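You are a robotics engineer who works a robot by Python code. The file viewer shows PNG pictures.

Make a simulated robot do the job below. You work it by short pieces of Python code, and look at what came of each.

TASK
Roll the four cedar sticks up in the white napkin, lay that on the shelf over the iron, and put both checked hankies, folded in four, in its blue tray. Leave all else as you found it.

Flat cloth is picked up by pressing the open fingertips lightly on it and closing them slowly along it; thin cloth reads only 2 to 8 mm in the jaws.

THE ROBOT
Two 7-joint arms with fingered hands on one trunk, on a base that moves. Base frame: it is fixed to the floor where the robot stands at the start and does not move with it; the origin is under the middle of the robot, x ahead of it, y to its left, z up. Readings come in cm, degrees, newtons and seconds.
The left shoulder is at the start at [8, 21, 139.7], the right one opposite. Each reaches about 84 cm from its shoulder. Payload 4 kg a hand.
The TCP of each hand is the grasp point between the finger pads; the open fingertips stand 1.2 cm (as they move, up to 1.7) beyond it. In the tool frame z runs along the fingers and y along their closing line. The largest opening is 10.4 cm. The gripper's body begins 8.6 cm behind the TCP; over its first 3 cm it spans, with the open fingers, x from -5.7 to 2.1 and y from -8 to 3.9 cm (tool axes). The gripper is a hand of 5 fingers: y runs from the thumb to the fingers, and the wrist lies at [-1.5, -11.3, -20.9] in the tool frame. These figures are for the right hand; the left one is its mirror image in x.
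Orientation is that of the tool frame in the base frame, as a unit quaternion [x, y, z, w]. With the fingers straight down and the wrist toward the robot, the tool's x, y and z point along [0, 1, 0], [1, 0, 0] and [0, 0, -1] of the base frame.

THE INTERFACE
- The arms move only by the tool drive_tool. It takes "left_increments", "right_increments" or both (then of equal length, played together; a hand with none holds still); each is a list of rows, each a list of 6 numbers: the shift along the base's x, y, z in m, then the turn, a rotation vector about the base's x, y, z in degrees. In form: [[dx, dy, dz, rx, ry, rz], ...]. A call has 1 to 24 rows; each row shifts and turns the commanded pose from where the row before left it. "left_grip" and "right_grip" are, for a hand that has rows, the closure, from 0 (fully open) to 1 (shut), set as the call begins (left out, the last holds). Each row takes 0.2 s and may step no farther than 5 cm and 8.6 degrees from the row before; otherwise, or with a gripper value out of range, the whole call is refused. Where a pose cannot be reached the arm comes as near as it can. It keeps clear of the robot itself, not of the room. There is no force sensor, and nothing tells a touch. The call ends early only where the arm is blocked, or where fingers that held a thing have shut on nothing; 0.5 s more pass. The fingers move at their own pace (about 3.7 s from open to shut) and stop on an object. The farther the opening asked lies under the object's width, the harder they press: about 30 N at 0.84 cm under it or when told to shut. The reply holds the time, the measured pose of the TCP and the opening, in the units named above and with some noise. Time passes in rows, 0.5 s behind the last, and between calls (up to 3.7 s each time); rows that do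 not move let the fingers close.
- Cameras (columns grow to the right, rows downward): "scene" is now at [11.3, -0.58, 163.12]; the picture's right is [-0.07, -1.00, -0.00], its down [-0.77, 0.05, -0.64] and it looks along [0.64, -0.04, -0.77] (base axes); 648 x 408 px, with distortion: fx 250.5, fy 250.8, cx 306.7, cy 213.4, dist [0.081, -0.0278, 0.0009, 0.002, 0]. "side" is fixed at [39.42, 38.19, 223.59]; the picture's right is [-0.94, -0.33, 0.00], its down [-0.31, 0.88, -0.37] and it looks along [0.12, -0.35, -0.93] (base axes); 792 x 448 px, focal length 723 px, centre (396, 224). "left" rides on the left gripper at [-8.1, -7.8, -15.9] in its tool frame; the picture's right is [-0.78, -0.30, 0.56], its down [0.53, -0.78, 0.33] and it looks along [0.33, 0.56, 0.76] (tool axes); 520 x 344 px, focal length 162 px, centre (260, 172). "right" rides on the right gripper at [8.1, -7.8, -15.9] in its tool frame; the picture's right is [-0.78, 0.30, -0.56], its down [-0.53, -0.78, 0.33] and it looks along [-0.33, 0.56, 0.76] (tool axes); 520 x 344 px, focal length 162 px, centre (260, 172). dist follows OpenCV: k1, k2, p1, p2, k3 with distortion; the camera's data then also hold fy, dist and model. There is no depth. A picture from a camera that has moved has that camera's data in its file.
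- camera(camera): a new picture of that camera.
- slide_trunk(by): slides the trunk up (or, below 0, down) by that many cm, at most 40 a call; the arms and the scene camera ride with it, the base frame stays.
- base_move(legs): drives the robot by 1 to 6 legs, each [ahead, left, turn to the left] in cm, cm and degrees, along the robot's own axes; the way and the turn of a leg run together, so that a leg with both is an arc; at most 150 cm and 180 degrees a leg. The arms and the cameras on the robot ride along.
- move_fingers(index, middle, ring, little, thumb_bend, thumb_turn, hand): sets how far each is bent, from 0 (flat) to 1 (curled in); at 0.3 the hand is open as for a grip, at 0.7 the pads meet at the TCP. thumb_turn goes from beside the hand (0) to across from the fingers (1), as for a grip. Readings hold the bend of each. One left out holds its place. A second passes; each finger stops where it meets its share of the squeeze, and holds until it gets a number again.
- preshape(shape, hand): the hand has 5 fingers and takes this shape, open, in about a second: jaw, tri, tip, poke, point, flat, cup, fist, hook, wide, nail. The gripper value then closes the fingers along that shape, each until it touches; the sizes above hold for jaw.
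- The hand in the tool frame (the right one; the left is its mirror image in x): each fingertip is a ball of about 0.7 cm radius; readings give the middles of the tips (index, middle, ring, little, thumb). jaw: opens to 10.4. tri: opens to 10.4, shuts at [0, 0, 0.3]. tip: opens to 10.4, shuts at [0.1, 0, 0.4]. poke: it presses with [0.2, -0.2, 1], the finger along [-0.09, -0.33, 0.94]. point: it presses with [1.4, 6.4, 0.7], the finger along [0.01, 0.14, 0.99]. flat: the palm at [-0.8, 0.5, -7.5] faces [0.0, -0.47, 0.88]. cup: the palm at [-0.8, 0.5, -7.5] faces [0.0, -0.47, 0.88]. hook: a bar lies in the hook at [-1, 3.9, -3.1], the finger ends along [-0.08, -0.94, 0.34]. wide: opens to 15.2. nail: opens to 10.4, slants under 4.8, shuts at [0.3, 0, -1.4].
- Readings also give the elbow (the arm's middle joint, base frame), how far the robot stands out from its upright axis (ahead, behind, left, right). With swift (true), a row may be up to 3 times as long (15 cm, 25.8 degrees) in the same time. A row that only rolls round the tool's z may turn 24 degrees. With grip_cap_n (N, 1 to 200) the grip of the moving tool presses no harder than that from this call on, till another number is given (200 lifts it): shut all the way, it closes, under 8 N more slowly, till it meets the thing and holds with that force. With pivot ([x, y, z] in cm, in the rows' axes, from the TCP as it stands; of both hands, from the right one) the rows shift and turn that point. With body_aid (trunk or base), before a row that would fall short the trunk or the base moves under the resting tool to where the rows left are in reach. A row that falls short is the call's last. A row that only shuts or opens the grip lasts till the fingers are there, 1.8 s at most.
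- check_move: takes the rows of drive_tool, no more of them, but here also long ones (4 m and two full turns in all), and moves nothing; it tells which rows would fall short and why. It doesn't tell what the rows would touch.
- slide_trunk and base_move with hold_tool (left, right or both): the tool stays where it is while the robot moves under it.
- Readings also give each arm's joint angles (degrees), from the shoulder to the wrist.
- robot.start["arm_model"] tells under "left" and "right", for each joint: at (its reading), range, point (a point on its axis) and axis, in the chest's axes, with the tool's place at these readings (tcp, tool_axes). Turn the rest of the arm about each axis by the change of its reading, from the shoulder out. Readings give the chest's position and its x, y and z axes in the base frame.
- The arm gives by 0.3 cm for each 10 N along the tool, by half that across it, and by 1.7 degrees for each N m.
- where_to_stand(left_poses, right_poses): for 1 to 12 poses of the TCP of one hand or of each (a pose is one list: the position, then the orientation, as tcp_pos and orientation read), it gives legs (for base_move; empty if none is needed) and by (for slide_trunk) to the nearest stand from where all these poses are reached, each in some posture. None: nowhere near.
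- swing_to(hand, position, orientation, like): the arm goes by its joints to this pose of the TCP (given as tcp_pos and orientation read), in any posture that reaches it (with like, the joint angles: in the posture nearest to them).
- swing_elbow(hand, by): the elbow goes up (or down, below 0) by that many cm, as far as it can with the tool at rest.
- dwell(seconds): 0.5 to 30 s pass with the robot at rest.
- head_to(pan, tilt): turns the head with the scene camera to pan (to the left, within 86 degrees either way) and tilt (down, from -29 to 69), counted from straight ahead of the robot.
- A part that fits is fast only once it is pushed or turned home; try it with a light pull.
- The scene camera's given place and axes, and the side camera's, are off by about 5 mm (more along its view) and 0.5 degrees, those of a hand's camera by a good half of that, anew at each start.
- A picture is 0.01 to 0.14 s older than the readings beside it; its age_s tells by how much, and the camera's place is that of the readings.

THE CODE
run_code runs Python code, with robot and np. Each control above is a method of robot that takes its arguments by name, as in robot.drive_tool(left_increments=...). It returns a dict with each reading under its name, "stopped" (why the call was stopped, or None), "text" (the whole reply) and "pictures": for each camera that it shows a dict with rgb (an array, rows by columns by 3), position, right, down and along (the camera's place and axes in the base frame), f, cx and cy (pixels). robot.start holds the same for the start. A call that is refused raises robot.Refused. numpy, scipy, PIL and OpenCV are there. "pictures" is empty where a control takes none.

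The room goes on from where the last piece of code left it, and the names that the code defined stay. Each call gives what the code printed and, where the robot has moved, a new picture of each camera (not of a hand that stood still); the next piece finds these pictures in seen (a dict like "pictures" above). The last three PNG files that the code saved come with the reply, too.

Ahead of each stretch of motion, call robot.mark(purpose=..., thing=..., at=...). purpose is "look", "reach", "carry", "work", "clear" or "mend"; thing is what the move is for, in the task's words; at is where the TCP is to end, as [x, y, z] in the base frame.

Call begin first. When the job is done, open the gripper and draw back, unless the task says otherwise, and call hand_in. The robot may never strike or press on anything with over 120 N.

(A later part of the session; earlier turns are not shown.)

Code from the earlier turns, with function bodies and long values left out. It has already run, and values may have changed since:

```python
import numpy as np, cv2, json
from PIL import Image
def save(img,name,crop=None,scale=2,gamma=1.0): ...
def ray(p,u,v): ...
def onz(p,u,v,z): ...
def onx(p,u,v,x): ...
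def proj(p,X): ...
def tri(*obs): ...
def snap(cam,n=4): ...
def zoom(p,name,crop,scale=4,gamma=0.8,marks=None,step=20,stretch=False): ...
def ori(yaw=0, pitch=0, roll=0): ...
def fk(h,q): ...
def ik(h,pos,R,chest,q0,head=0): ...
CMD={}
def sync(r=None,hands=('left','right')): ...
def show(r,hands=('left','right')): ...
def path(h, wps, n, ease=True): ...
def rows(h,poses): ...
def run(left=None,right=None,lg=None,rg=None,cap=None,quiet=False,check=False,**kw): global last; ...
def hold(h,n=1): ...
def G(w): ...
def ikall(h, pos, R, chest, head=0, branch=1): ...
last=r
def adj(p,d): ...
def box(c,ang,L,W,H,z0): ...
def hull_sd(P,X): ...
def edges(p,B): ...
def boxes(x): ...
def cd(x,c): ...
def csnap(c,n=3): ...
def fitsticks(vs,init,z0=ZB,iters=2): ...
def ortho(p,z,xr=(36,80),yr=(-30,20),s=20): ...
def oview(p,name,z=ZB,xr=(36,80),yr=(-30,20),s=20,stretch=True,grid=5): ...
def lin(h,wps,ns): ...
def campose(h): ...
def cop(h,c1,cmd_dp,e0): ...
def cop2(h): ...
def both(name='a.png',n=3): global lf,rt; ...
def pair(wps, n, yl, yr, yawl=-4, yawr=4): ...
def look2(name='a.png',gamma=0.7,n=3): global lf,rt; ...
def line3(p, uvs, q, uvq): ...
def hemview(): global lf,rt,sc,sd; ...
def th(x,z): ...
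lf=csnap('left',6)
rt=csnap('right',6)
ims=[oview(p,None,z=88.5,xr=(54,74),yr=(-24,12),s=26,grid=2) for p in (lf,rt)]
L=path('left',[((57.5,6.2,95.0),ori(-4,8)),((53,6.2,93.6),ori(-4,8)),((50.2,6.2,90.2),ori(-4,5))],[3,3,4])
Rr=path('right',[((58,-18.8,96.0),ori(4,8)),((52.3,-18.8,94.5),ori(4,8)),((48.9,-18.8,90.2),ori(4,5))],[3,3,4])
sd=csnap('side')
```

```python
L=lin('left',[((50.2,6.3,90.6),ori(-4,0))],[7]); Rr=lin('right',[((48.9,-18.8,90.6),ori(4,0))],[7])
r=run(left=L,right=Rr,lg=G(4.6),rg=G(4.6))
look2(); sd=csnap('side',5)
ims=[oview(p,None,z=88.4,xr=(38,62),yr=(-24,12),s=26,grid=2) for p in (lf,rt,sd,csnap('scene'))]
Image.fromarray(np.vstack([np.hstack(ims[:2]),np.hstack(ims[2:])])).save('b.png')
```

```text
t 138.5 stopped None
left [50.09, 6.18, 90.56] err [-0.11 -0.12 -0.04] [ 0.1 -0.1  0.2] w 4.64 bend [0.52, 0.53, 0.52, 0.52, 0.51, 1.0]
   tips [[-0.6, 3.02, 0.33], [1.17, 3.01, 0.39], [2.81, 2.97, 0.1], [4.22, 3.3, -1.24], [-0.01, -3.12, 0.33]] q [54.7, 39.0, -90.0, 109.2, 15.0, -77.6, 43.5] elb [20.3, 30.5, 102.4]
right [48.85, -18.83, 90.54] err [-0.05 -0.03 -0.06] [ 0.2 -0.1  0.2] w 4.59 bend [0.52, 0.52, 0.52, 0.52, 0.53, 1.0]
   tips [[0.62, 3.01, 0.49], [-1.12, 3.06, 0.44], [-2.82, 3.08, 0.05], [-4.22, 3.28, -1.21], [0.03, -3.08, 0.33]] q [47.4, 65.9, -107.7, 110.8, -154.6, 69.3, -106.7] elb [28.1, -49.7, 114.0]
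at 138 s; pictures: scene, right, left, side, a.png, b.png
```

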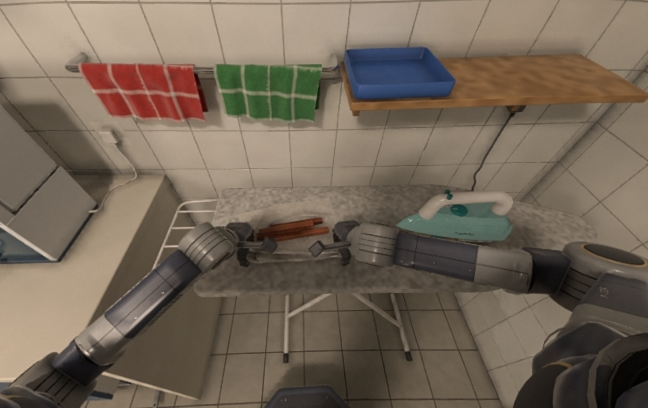

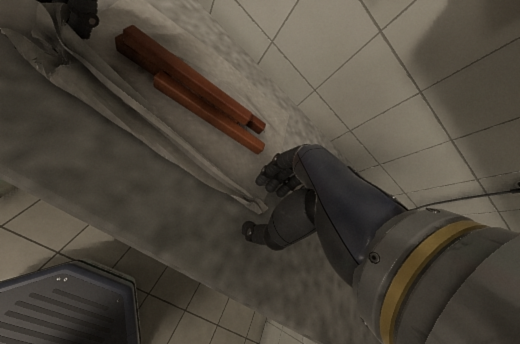

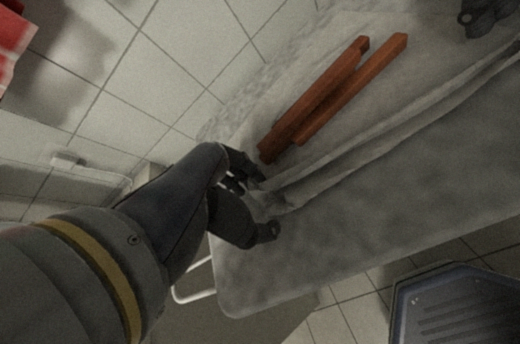

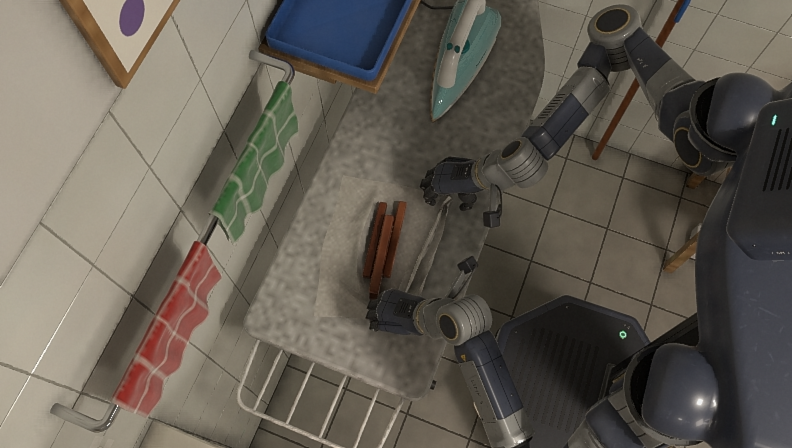

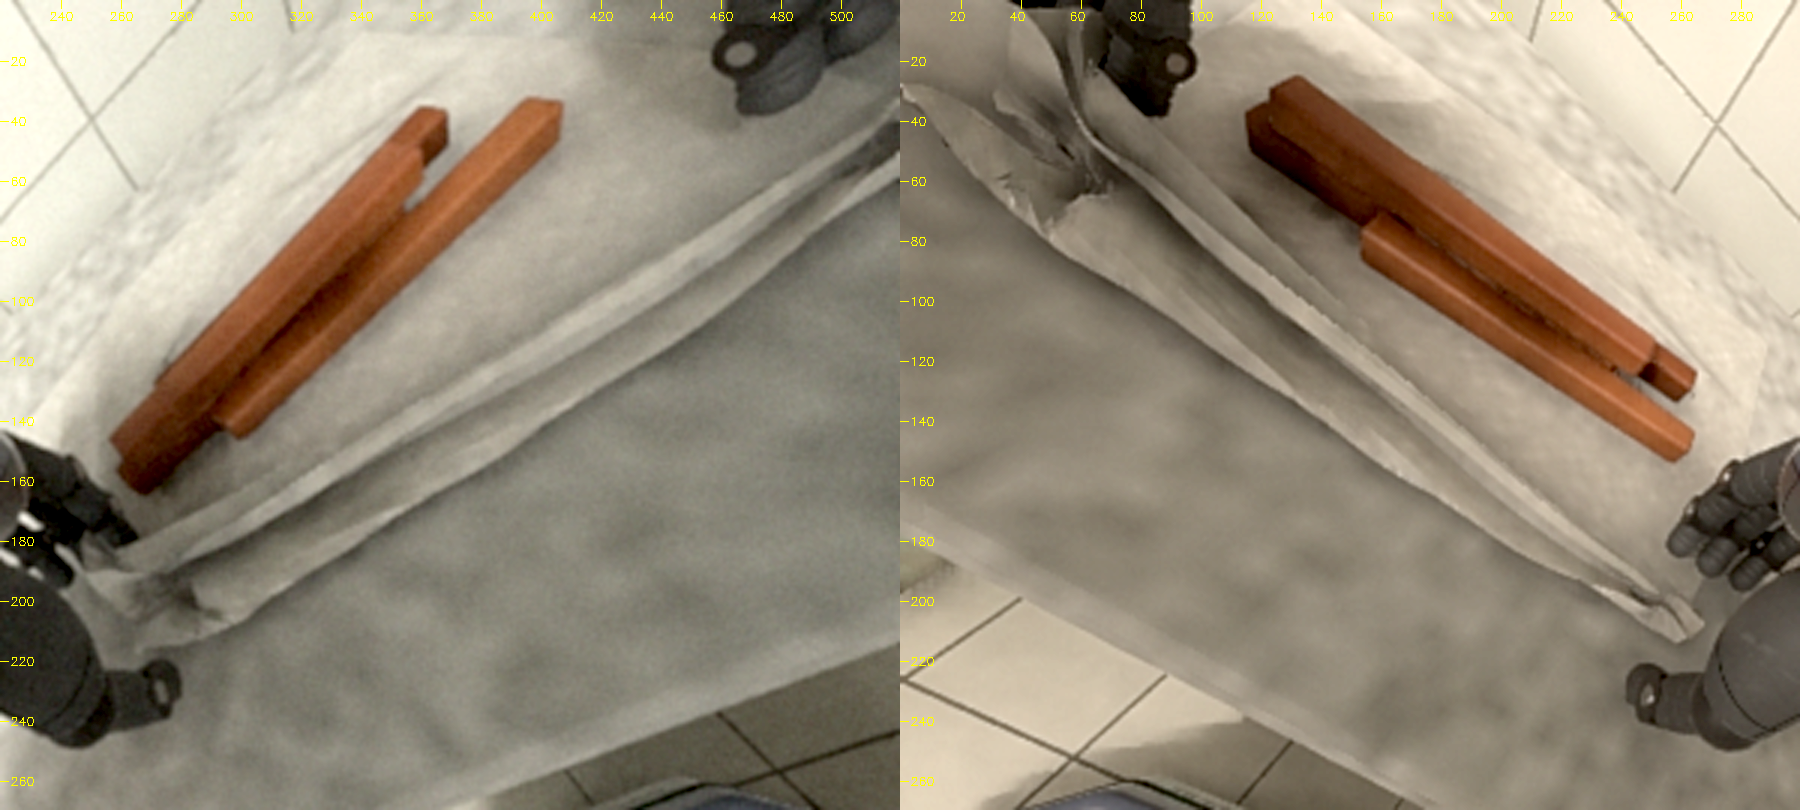

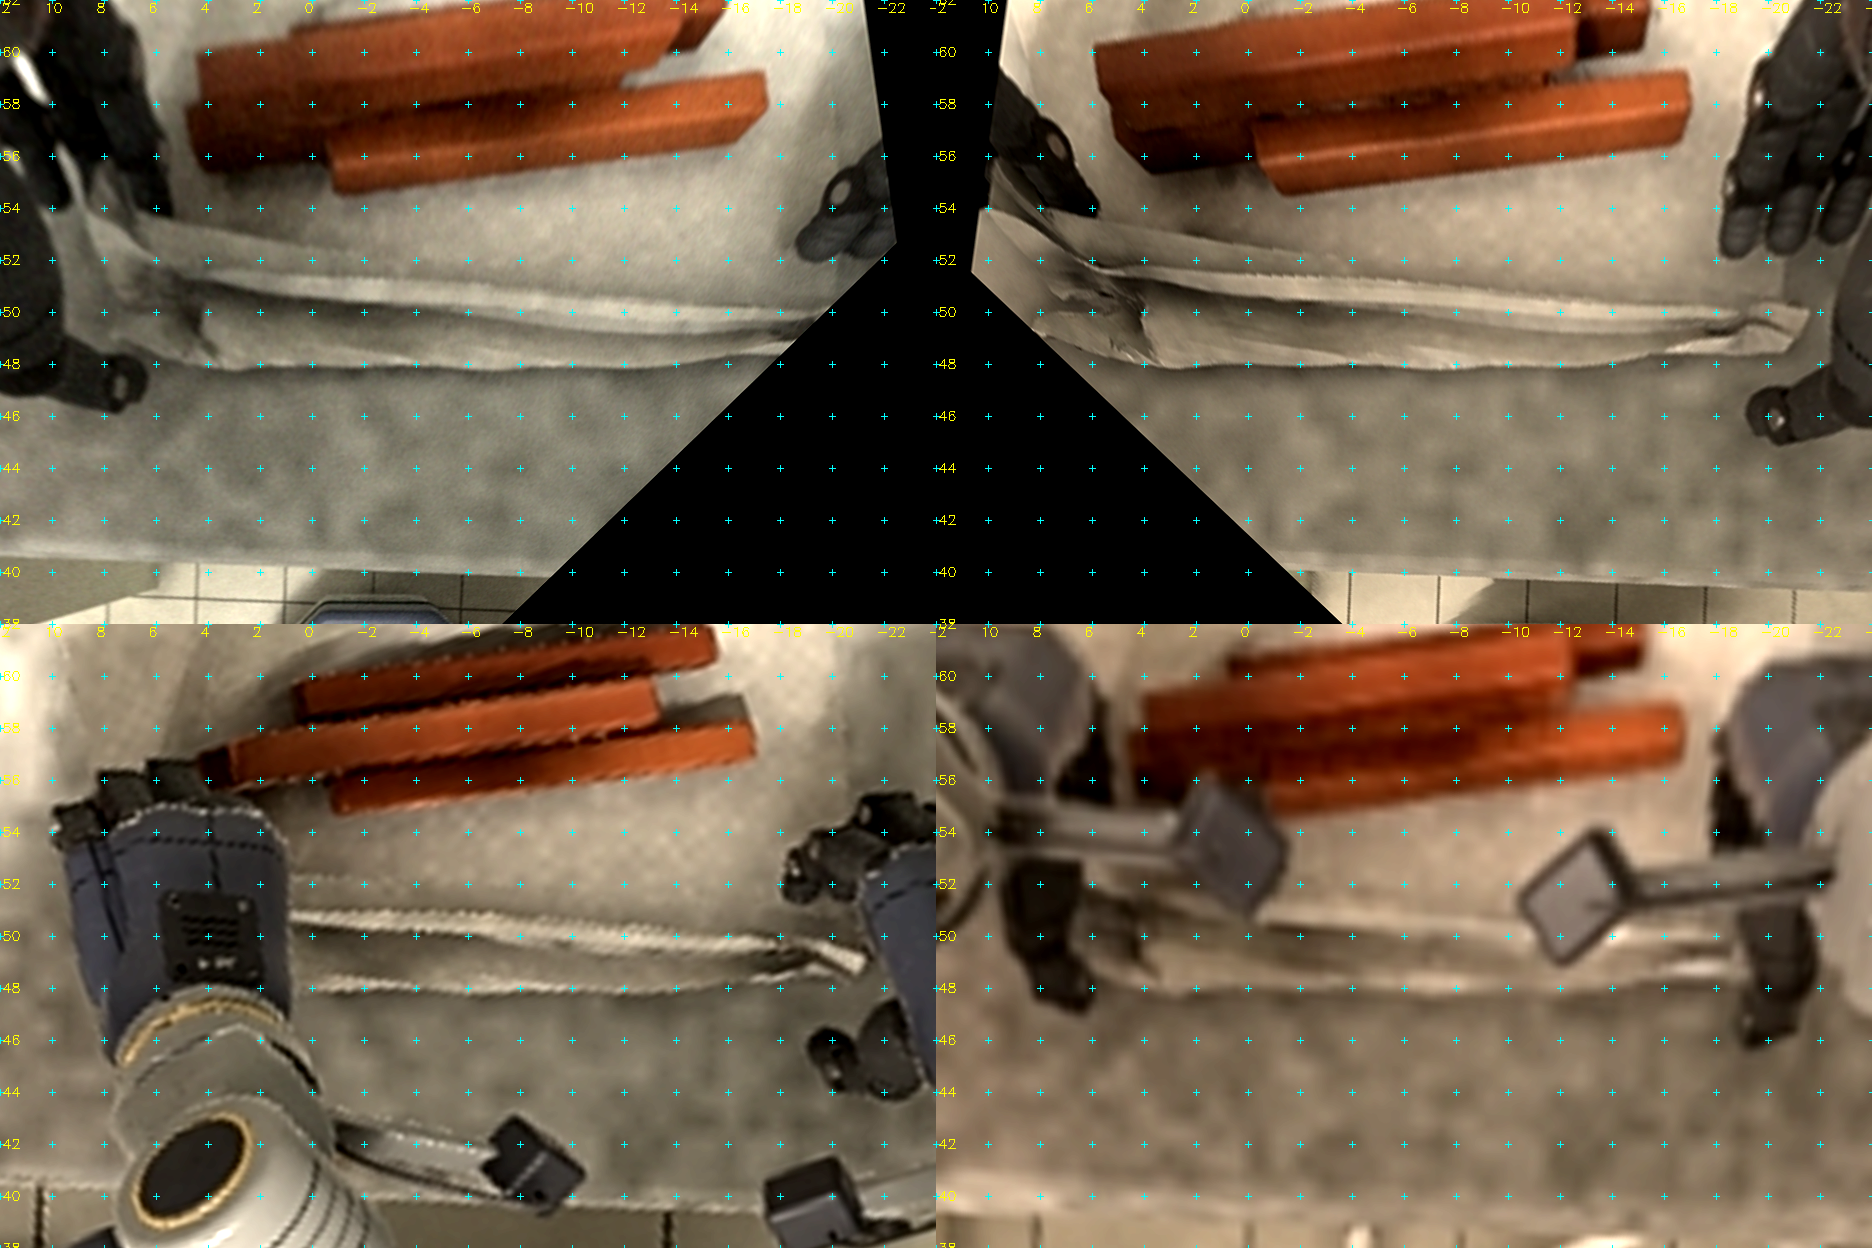

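```python
lf=csnap('left',8); rt=csnap('right',8)
zoom(lf,'a.png',(205,130,335,250),8,stretch=True,gamma=.7); zoom(rt,'b.png',(0,0,140,120),8,stretch=True,gamma=.7); zoom(rt,'c.png',(190,150,300,250),8,stretch=True,gamma=.8)
```

```text
at 138 s; pictures: a.png, b.png, c.png
```

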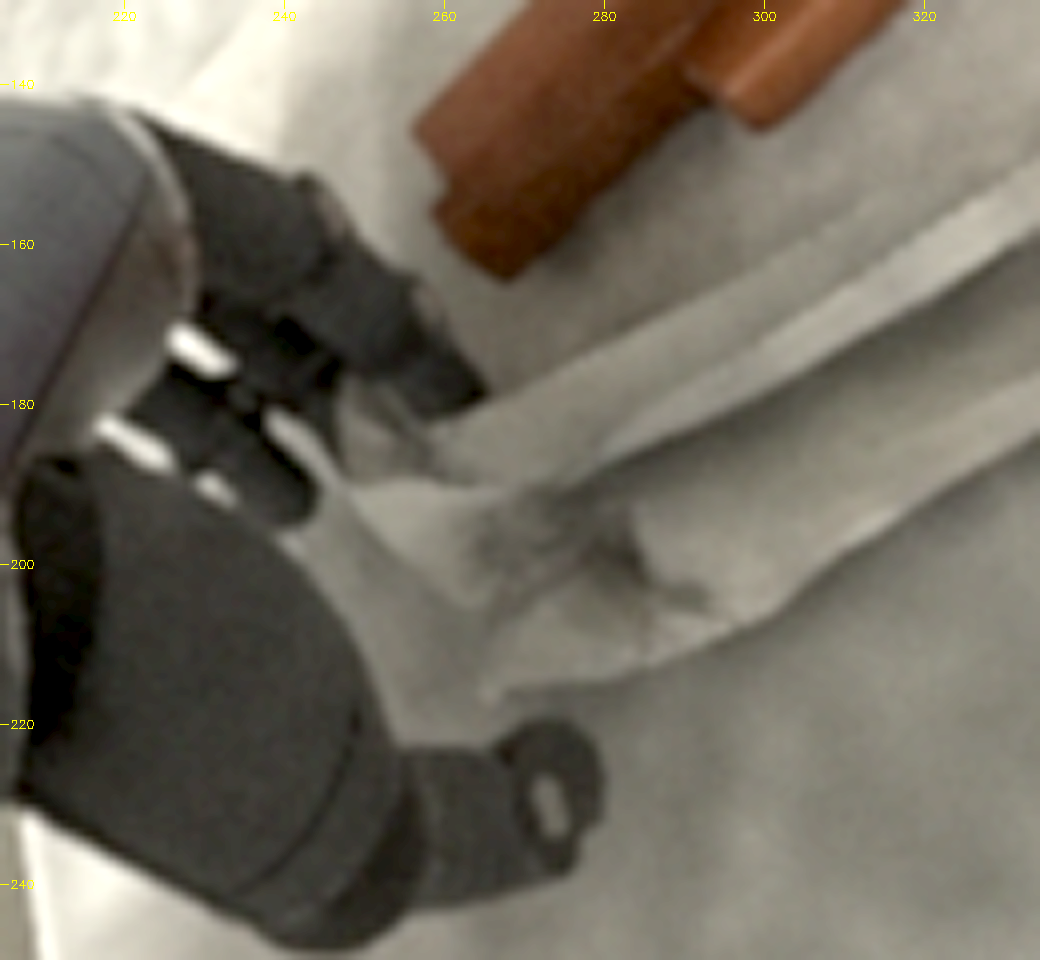

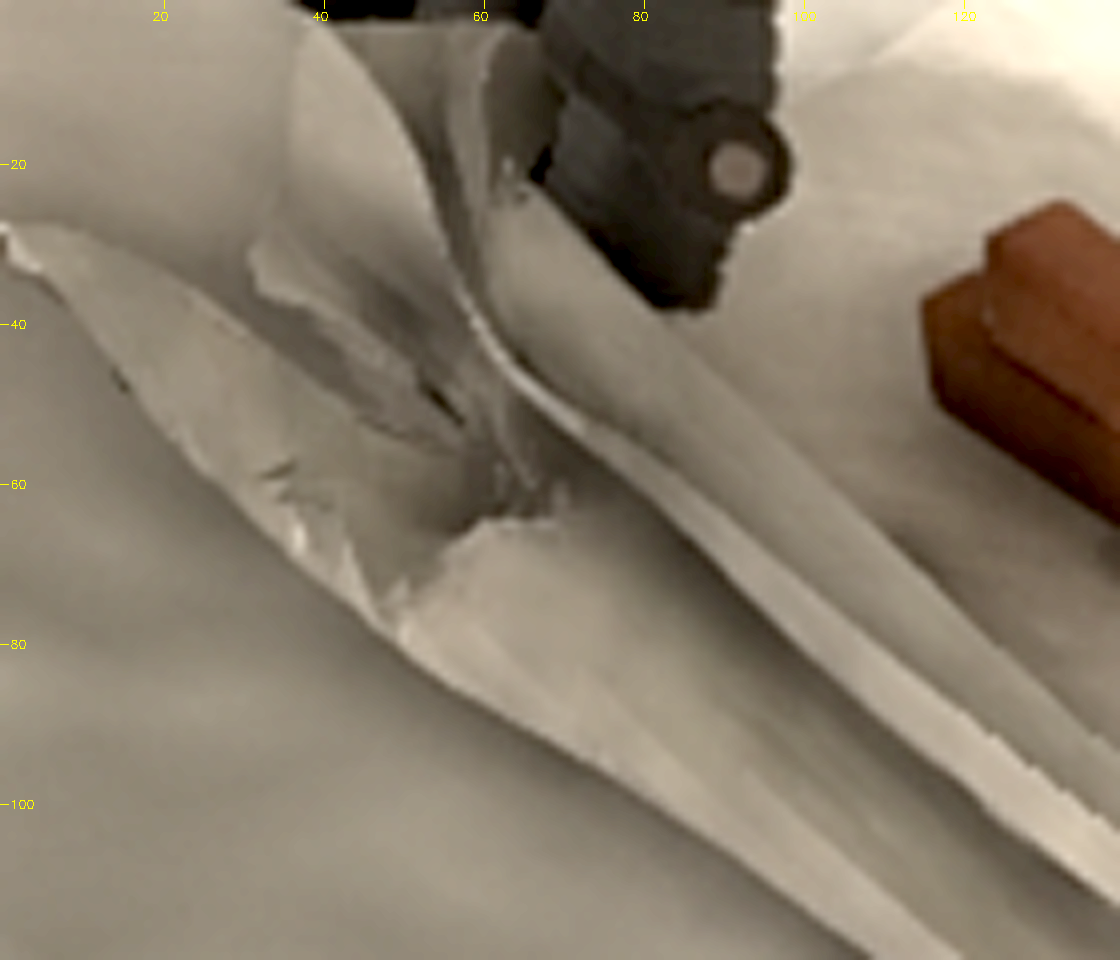

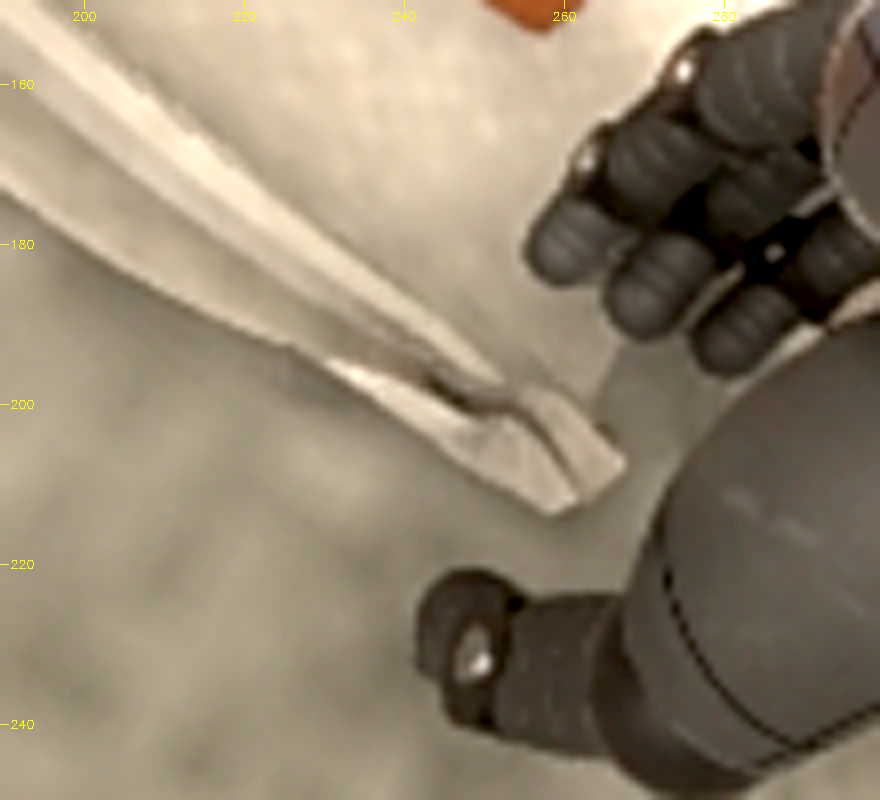

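```python
print(CMD)
sc=csnap('scene',3); sd=csnap('side',3)
zoom(sc,'a.png',(180,120,460,300),4)
oview(sd,'b.png',88.5,(38,80),(-30,20),18,True)
```

```text
{'left': [array([50.2,  6.3, 90.6]), Rotation.from_matrix(array([[ 6.97564737e-02,  9.97564050e-01, -6.81014209e-18],
                            [ 9.97564050e-01, -6.97564737e-02, -2.87137242e-18],
                            [-3.33942939e-18, -6.59325611e-18, -1.00000000e+00]]))], 'right': [array([ 48.9, -18.8,  90.6]), Rotation.from_matrix(array([[-6.97564737e-02,  9.97564050e-01, -8.20352411e-18],
                            [ 9.97564050e-01,  6.97564737e-02, -1.13255704e-17],
                            [-1.07257329e-17, -8.97357259e-18, -1.00000000e+00]]))]}
at 138 s; pictures: a.png, b.png
```

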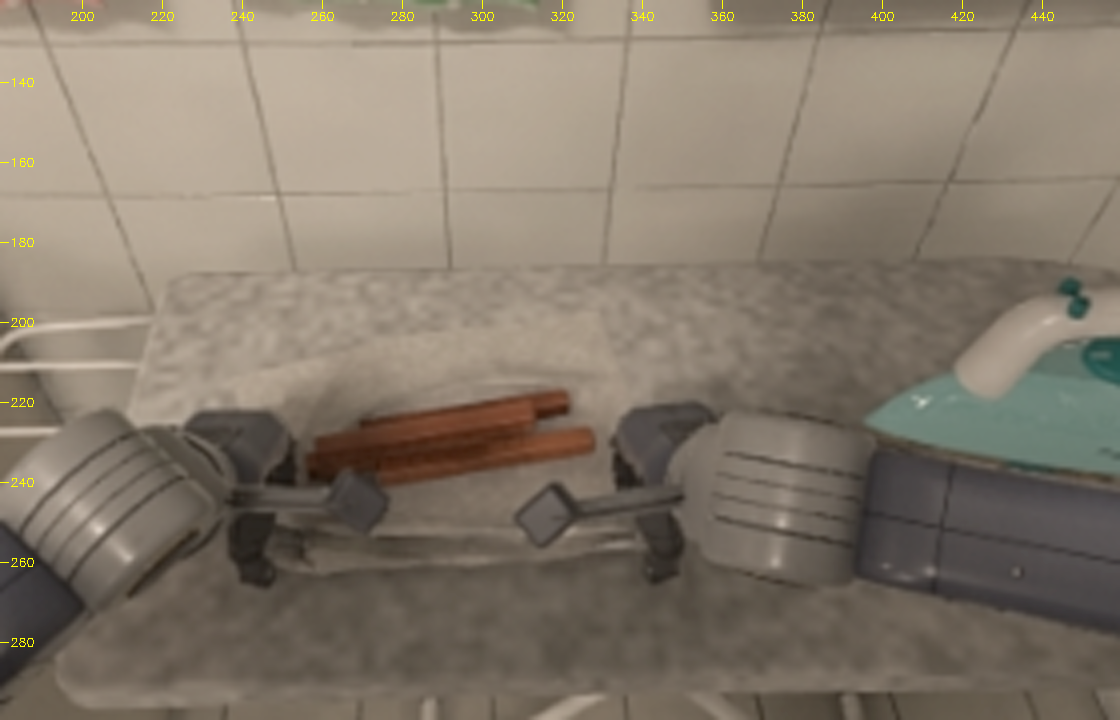

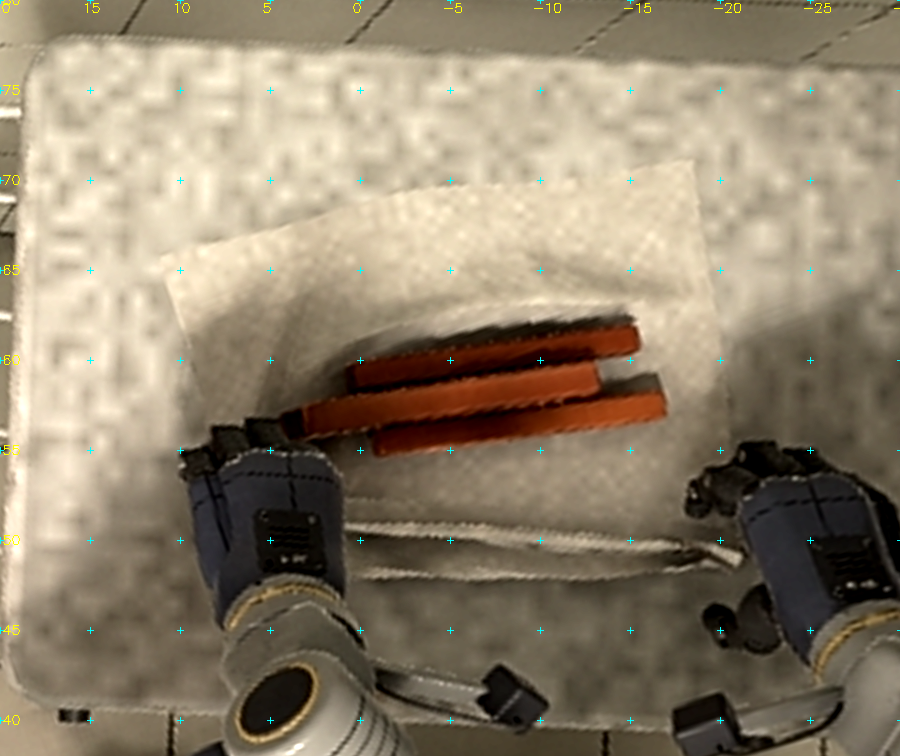

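```python
lf=csnap('left',4); rt=csnap('right',4)
zoom(lf,'a.png',(200,120,360,260),7,stretch=True,gamma=0.7)
zoom(rt,'b.png',(160,120,320,260),7,stretch=True,gamma=0.7)
zoom(lf,'c.png',(0,0,520,344),2,stretch=True,gamma=0.7,step=40)
show(last)
print(last.keys())
```

```text
t 138.5 stopped None
left [50.09, 6.18, 90.56] err [-0.11 -0.12 -0.04] [ 0.1 -0.1  0.2] w 4.64 bend [0.52, 0.53, 0.52, 0.52, 0.51, 1.0]
   tips [[-0.6, 3.02, 0.33], [1.17, 3.01, 0.39], [2.81, 2.97, 0.1], [4.22, 3.3, -1.24], [-0.01, -3.12, 0.33]] q [54.7, 39.0, -90.0, 109.2, 15.0, -77.6, 43.5] elb [20.3, 30.5, 102.4]
right [48.85, -18.83, 90.54] err [-0.05 -0.03 -0.06] [ 0.2 -0.1  0.2] w 4.59 bend [0.52, 0.52, 0.52, 0.52, 0.53, 1.0]
   tips [[0.62, 3.01, 0.49], [-1.12, 3.06, 0.44], [-2.82, 3.08, 0.05], [-4.22, 3.28, -1.21], [0.03, -3.08, 0.33]] q [47.4, 65.9, -107.7, 110.8, -154.6, 69.3, -106.7] elb [28.1, -49.7, 114.0]
dict_keys(['stopped', 'text', 'time', 'left_tcp_pos', 'left_orientation', 'left_gripper_width', 'left_shape', 'left_bend', 'left_fingertips', 'left_joint angles', 'left_elbow', 'right_tcp_pos', 'right_orientation', 'right_gripper_width', 'right_shape', 'right_bend', 'right_fingertips', 'right_joint angles', 'right_elbow', "left joints allow a turn about the tool's z of", "right joints allow a turn about the tool's z of", 'trunk travel left (down, up)', 'robot x, y, heading', 'stands out', 'chest position', 'chest axes', 'head pan, tilt', 'pictures'])
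at 138 s; pictures: a.png, b.png, c.png
```

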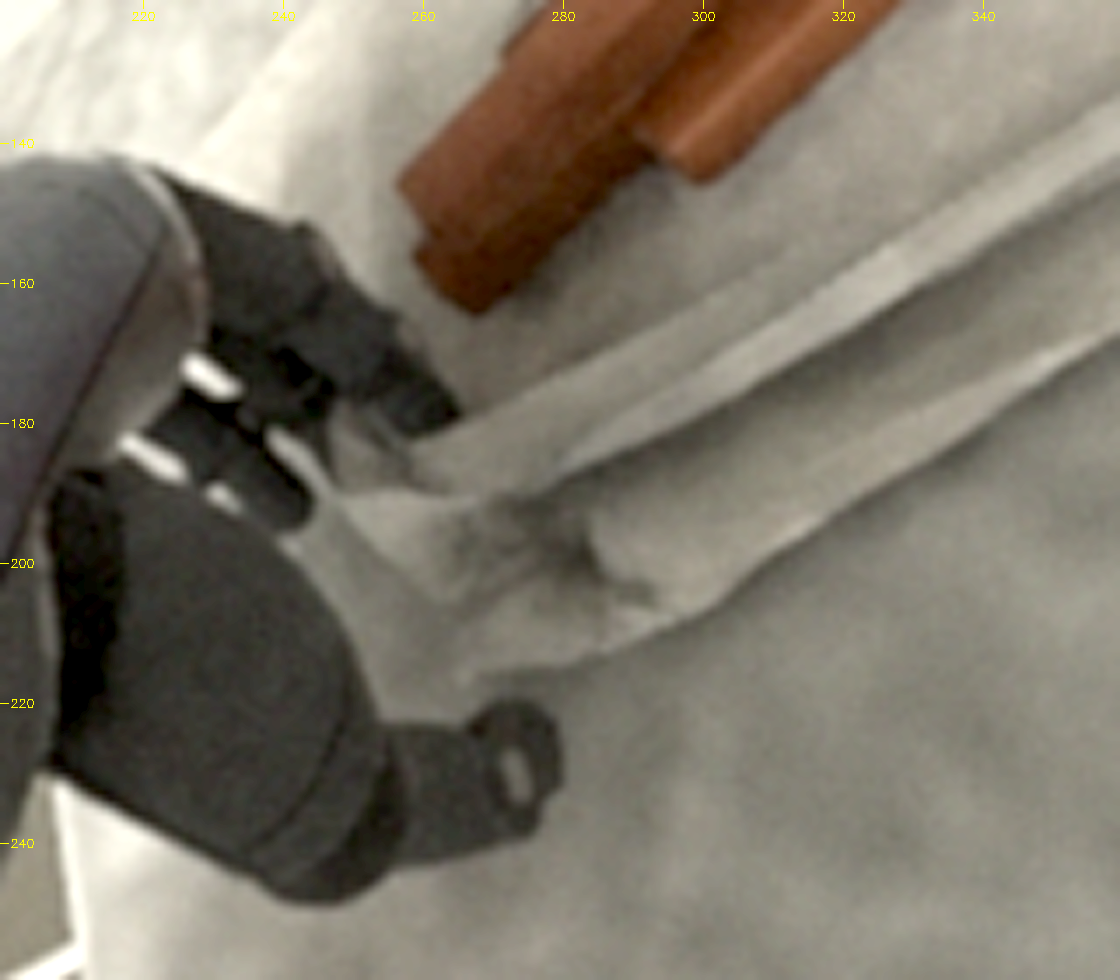

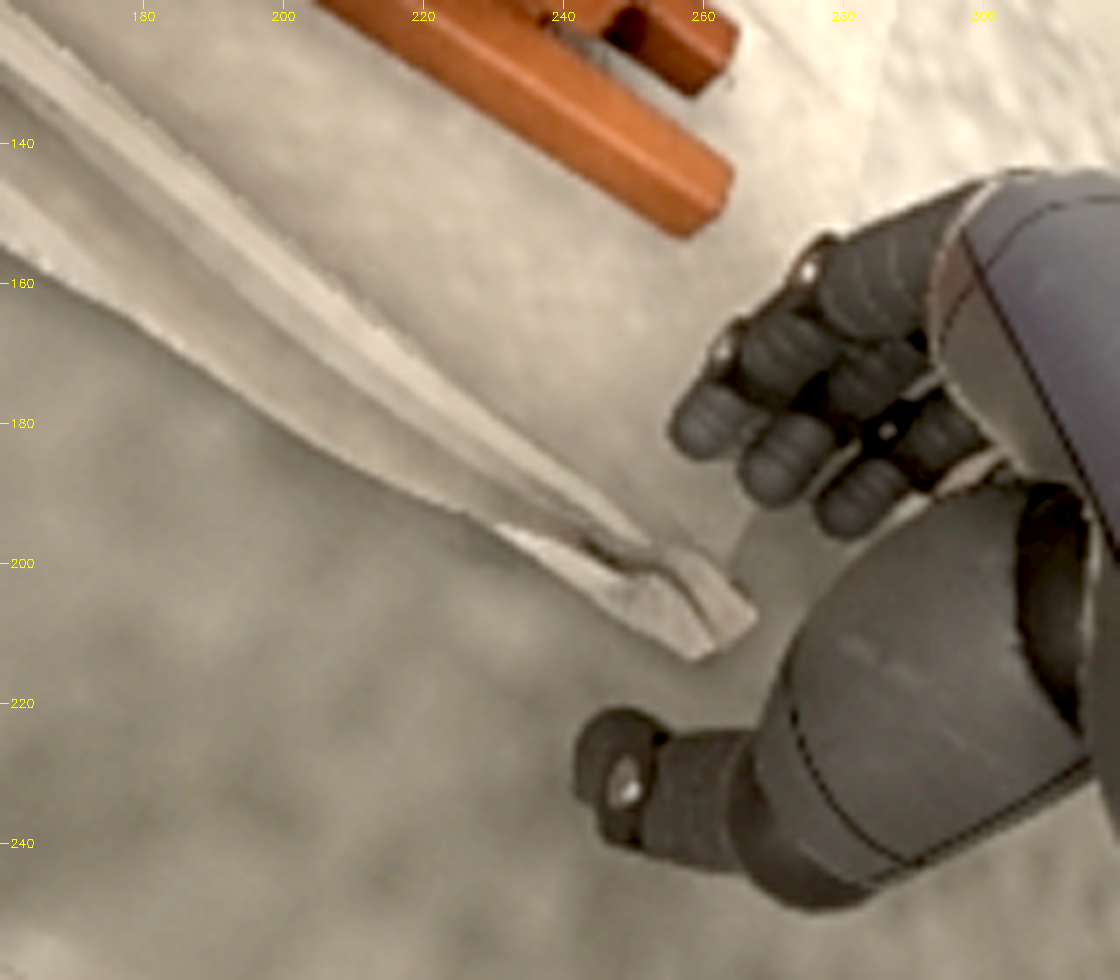

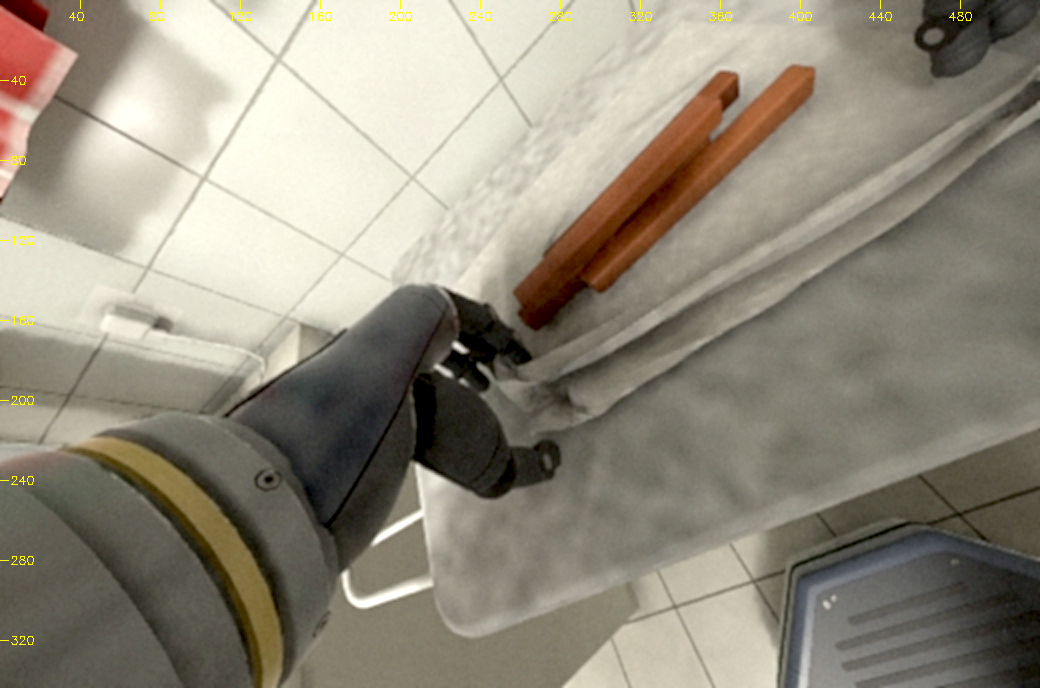

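```python
ims=[]
for z in (88.3,89.3,90.3):
    row=[oview(p,None,z,(44,56),(-24,10),16,True,grid=2) for p in (sd,rt,lf)]
    ims.append(np.hstack(row))
Image.fromarray(np.vstack(ims)).save('a.png')
print(lf['position'],rt['position'],sd['position'],sc['position'])
# brightness profiles across the pleats
for y in (-4,-10,-14):
    print('y',y)
    xs=np.arange(46,55.01,0.25)
    print('x   ',' '.join('%4.1f'%x for x in xs))
    for nm,p in (('sd',sd),('lf',lf),('rt',rt),('sc',sc)):
        v=[]
        for x in xs:
            uv=proj(p,[(x,y+d,88.3) for d in np.linspace(-.7,.7,7)])
            g=p['rgb'].astype(np.float32).mean(2)
            v.append(np.mean([cv2.getRectSubPix(g,(1,1),(float(u),float(w)))[0,0] for u,w in uv]))
        print(nm,' ',' '.join('%4d'%a for a in v))
```

```text
[ 41.55397944  -1.33306542 106.43767816] [ 40.21446278 -11.45010634 106.6868215 ] [ 39.39321459  39.03595742 222.68575606] [ 13.70664687  -7.73668868 148.86011624]
y -4
x    46.0 46.2 46.5 46.8 47.0 47.2 47.5 47.8 48.0 48.2 48.5 48.8 49.0 49.2 49.5 49.8 50.0 50.2 50.5 50.8 51.0 51.2 51.5 51.8 52.0 52.2 52.5 52.8 53.0 53.2 53.5 53.8 54.0 54.2 54.5 54.8 55.0
sd     68   67   67   66   63   59   55   50   68   73   64   61   58   54   50   49   47   73   89   81   64   61   64   66   69   73   76   76   75   74   75   75   72   70   69   68   72
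lf     72   72   73   73   69   65   56   46   67   87   72   68   66   65   57   50   45   55   88   95   87   79   69   73   76   79   81   80   80   81   81   79   76   74   71   64   42
rt     61   61   62   62   59   56   50   42   49   78   64   59   58   56   52   44   40   47   72   82   78   75   58   60   61   64   65   67   68   68   68   67   64   62   62   55   30
sc     70   69   69   67   63   60   56   54   61   72   71   64   61   61   59   57   56   59   82   93   93   87   82   77   78   80   81   81   80   79   78   76   75   75   75   66   54
y -10
x    46.0 46.2 46.5 46.8 47.0 47.2 47.5 47.8 48.0 48.2 48.5 48.8 49.0 49.2 49.5 49.8 50.0 50.2 50.5 50.8 51.0 51.2 51.5 51.8 52.0 52.2 52.5 52.8 53.0 53.2 53.5 53.8 54.0 54.2 54.5 54.8 55.0
sd     65   64   63   61   60   59   58   56   82   77   71   68   66   67   70   75   95   92   78   68   70   74   77   80   83   84   86   90   90   90   90   90   90   92   90   85   82
lf     68   68   68   70   70   68   62   55   82   87   80   75   68   66   84   89   95   99   94   78   74   78   82   85   87   89   93   95   94   96   97   99  100   99   95   89   84
rt     64   63   63   63   62   61   56   51   69   81   73   69   63   62   69   76   80   92   89   73   63   66   70   72   76   78   80   81   83   84   85   85   86   84   81   76   71
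sc     70   69   67   66   65   64   63   64   70   77   75   72   71   73   80   86   92   94   90   77   75   76   77   78   85   91   95   96   95   94   93   93   92   90   88   85   84
y -14
x    46.0 46.2 46.5 46.8 47.0 47.2 47.5 47.8 48.0 48.2 48.5 48.8 49.0 49.2 49.5 49.8 50.0 50.2 50.5 50.8 51.0 51.2 51.5 51.8 52.0 52.2 52.5 52.8 53.0 53.2 53.5 53.8 54.0 54.2 54.5 54.8 55.0
sd     64   63   60   58   54   51   50   50   71   73   68   65   63   66   76   97   87   72   66   69   73   78   82   83   85   88   90   90   91   92   94   95   93   92   93   92   89
lf     66   67   66   65   62   59   57   52   61   82   75   68   60   75   86   97  102   97   77   75   78   83   85   89   90   93   95   95   96   97   99  100   99   99   99   97   94
rt     61   61   59   58   56   54   52   49   50   72   70   64   60   66   76   80   91   88   67   65   69   74   76   78   81   83   83   84   85   87   88   86   85   86   85   83   81
sc     68   66   64   61   57   56   56   56   63   77   82   82   80   83   83   88   89   82   67   58   53   50   54   56   55   53   51   52   53   54   58   63   71   84   91   92   89
at 138 s; pictures: a.png
```

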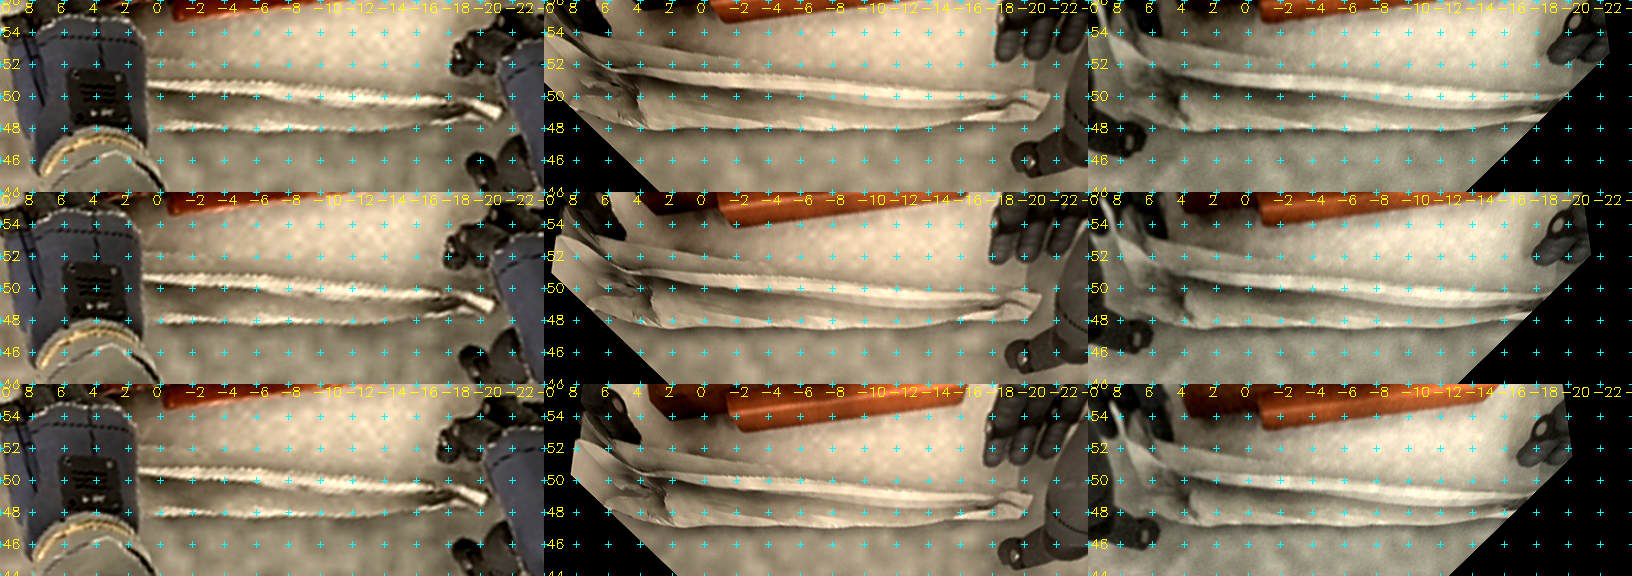

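```python
robot.mark(purpose='mend',thing='white napkin (unfold the near edge)',at=[41.0,5.8,91.6])
L=path('left',[((46.0,6.2,93.0),None),((41.0,5.8,91.6),None)],9)
r=run(left=L)
lf=csnap('left',3); rt=csnap('right',3); sd=csnap('side',2)
zoom(lf,'a.png',(200,60,420,260),5,stretch=True,gamma=0.7)
oview(sd,'b.png',88.5,(34,76),(-30,20),18,True)
zoom(rt,'c.png',(20,20,320,260),4,stretch=True,gamma=0.7)
```

```text
t 140.5 stopped None
left [40.9, 5.72, 91.59] err [-0.1  -0.08 -0.01] [ 0.1 -0.2  0.2] w 4.62 bend [0.52, 0.53, 0.52, 0.52, 0.51, 1.0]
   tips [[-0.6, 3.02, 0.33], [1.17, 3.01, 0.39], [2.81, 2.97, 0.1], [4.22, 3.3, -1.24], [-0.01, -3.12, 0.33]] q [72.5, 36.3, -112.3, 126.6, 5.9, -83.6, 49.7] elb [14.8, 32.0, 102.0]
at 141 s; pictures: scene, left, side, a.png, b.png, c.png
```

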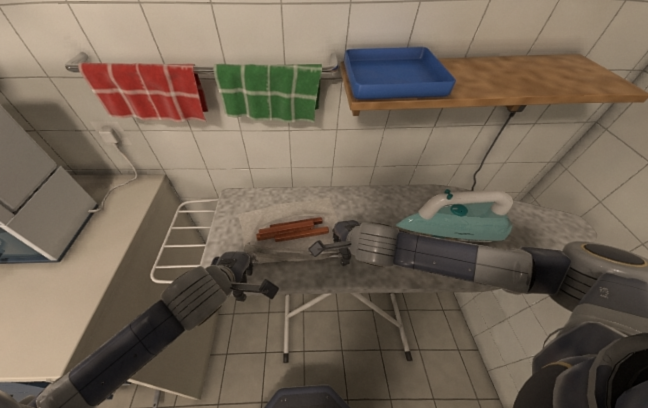

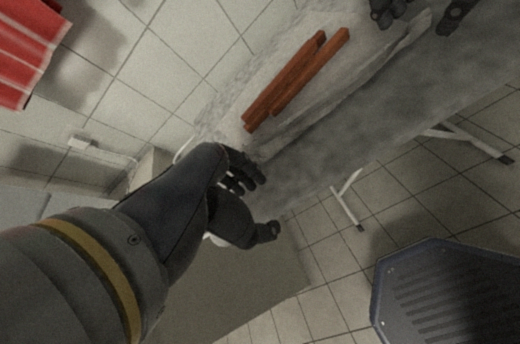

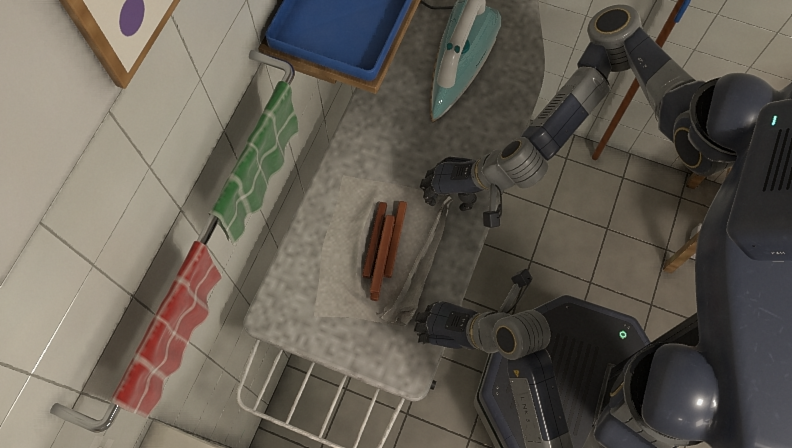

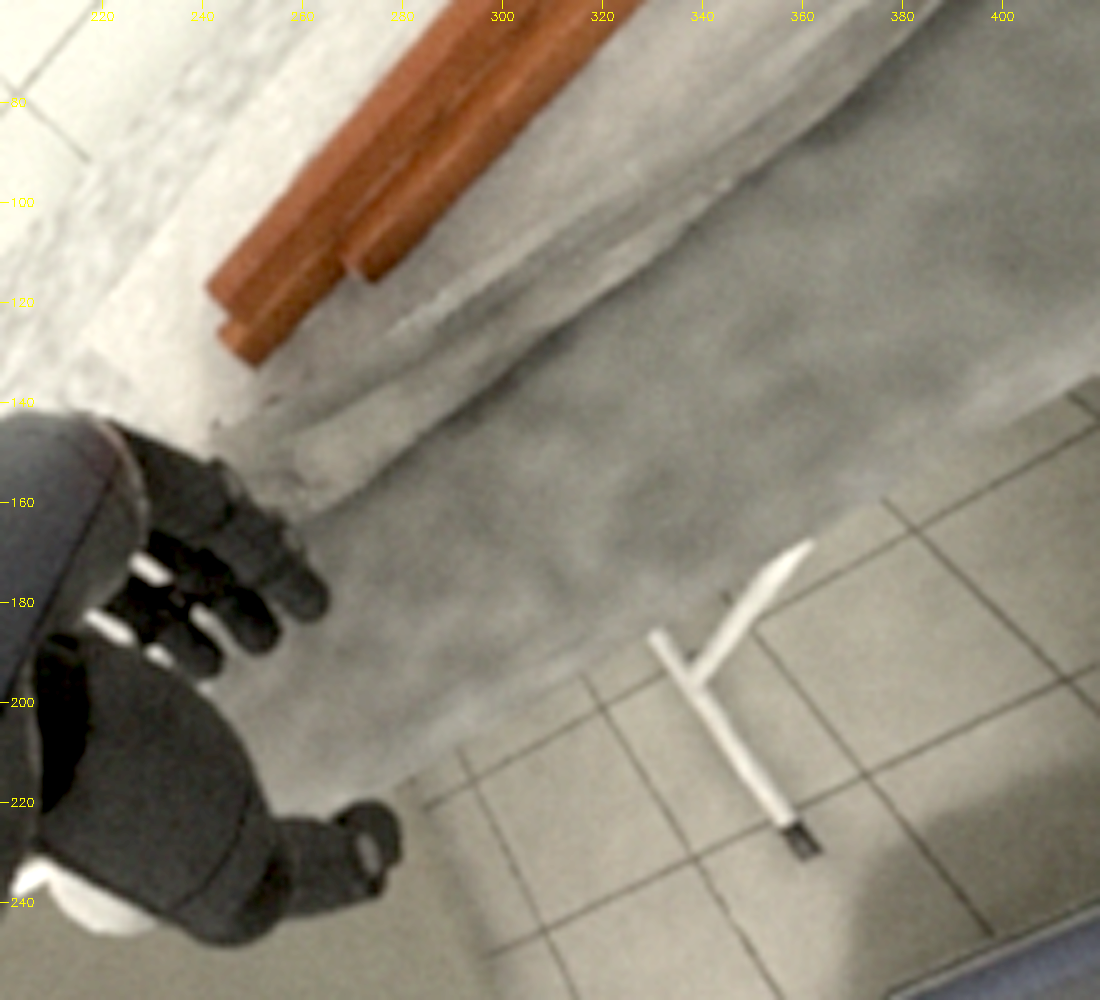

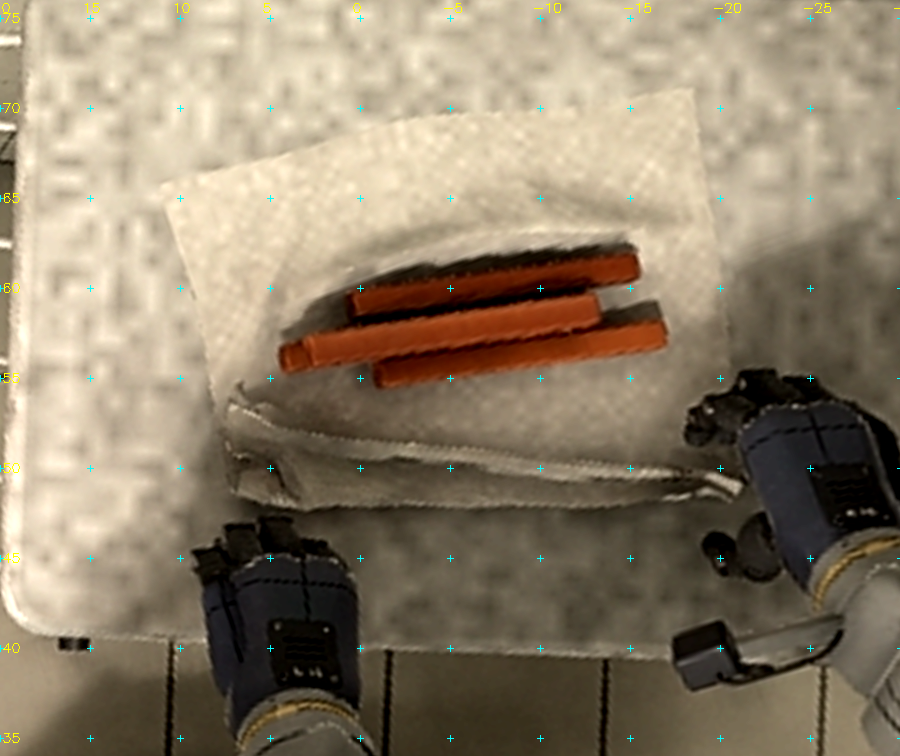

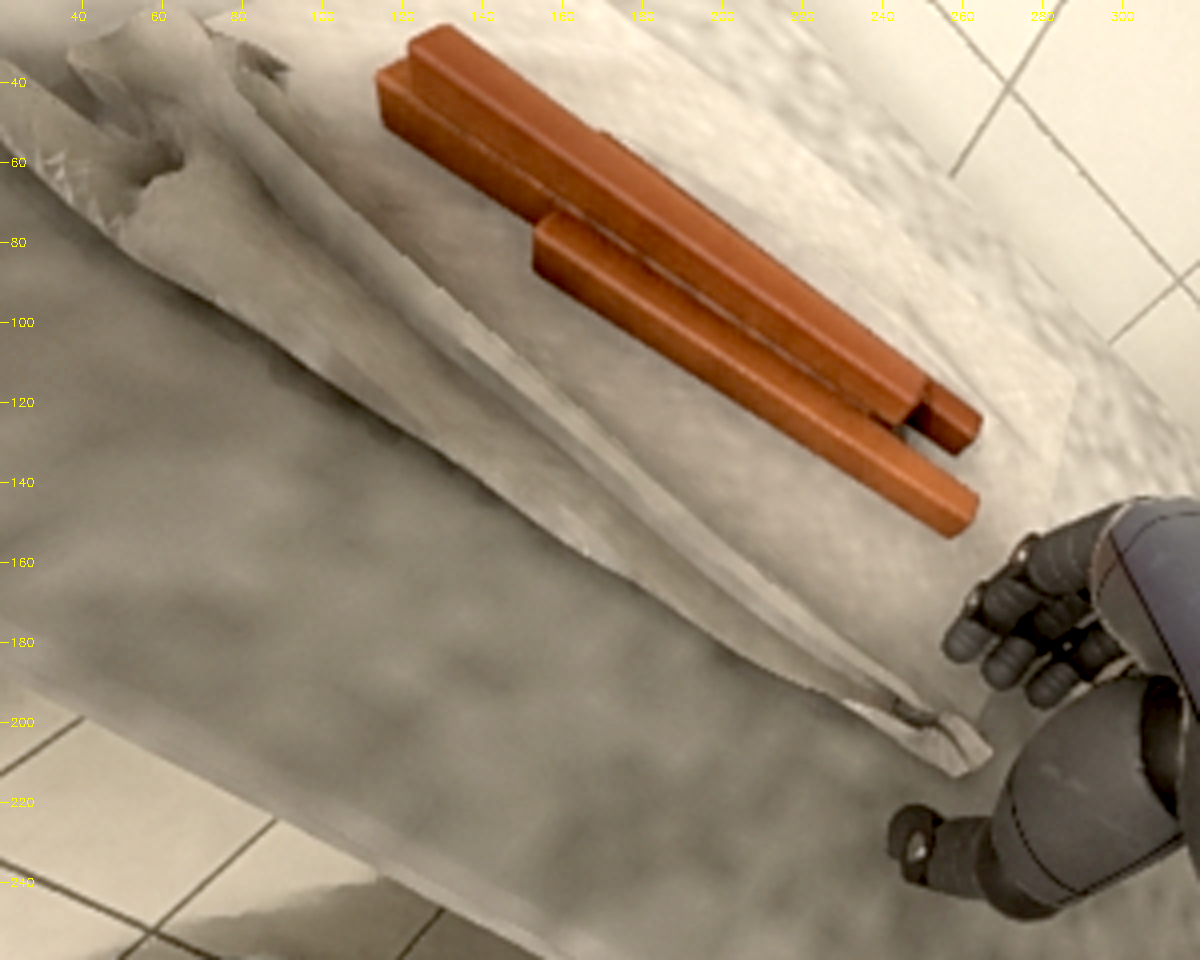

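```python
sd=csnap('side',8); sc=csnap('scene',6); rt=csnap('right',6); lf=csnap('left',6)
oview(sd,'a.png',89,(44,60),(-24,12),40,True,grid=2)
oview(rt,'b.png',89,(44,60),(-24,12),40,True,grid=2)
oview(lf,'c.png',89,(44,60),(-24,12),40,True,grid=2)
```

```text
at 141 s; pictures: a.png, b.png, c.png
```

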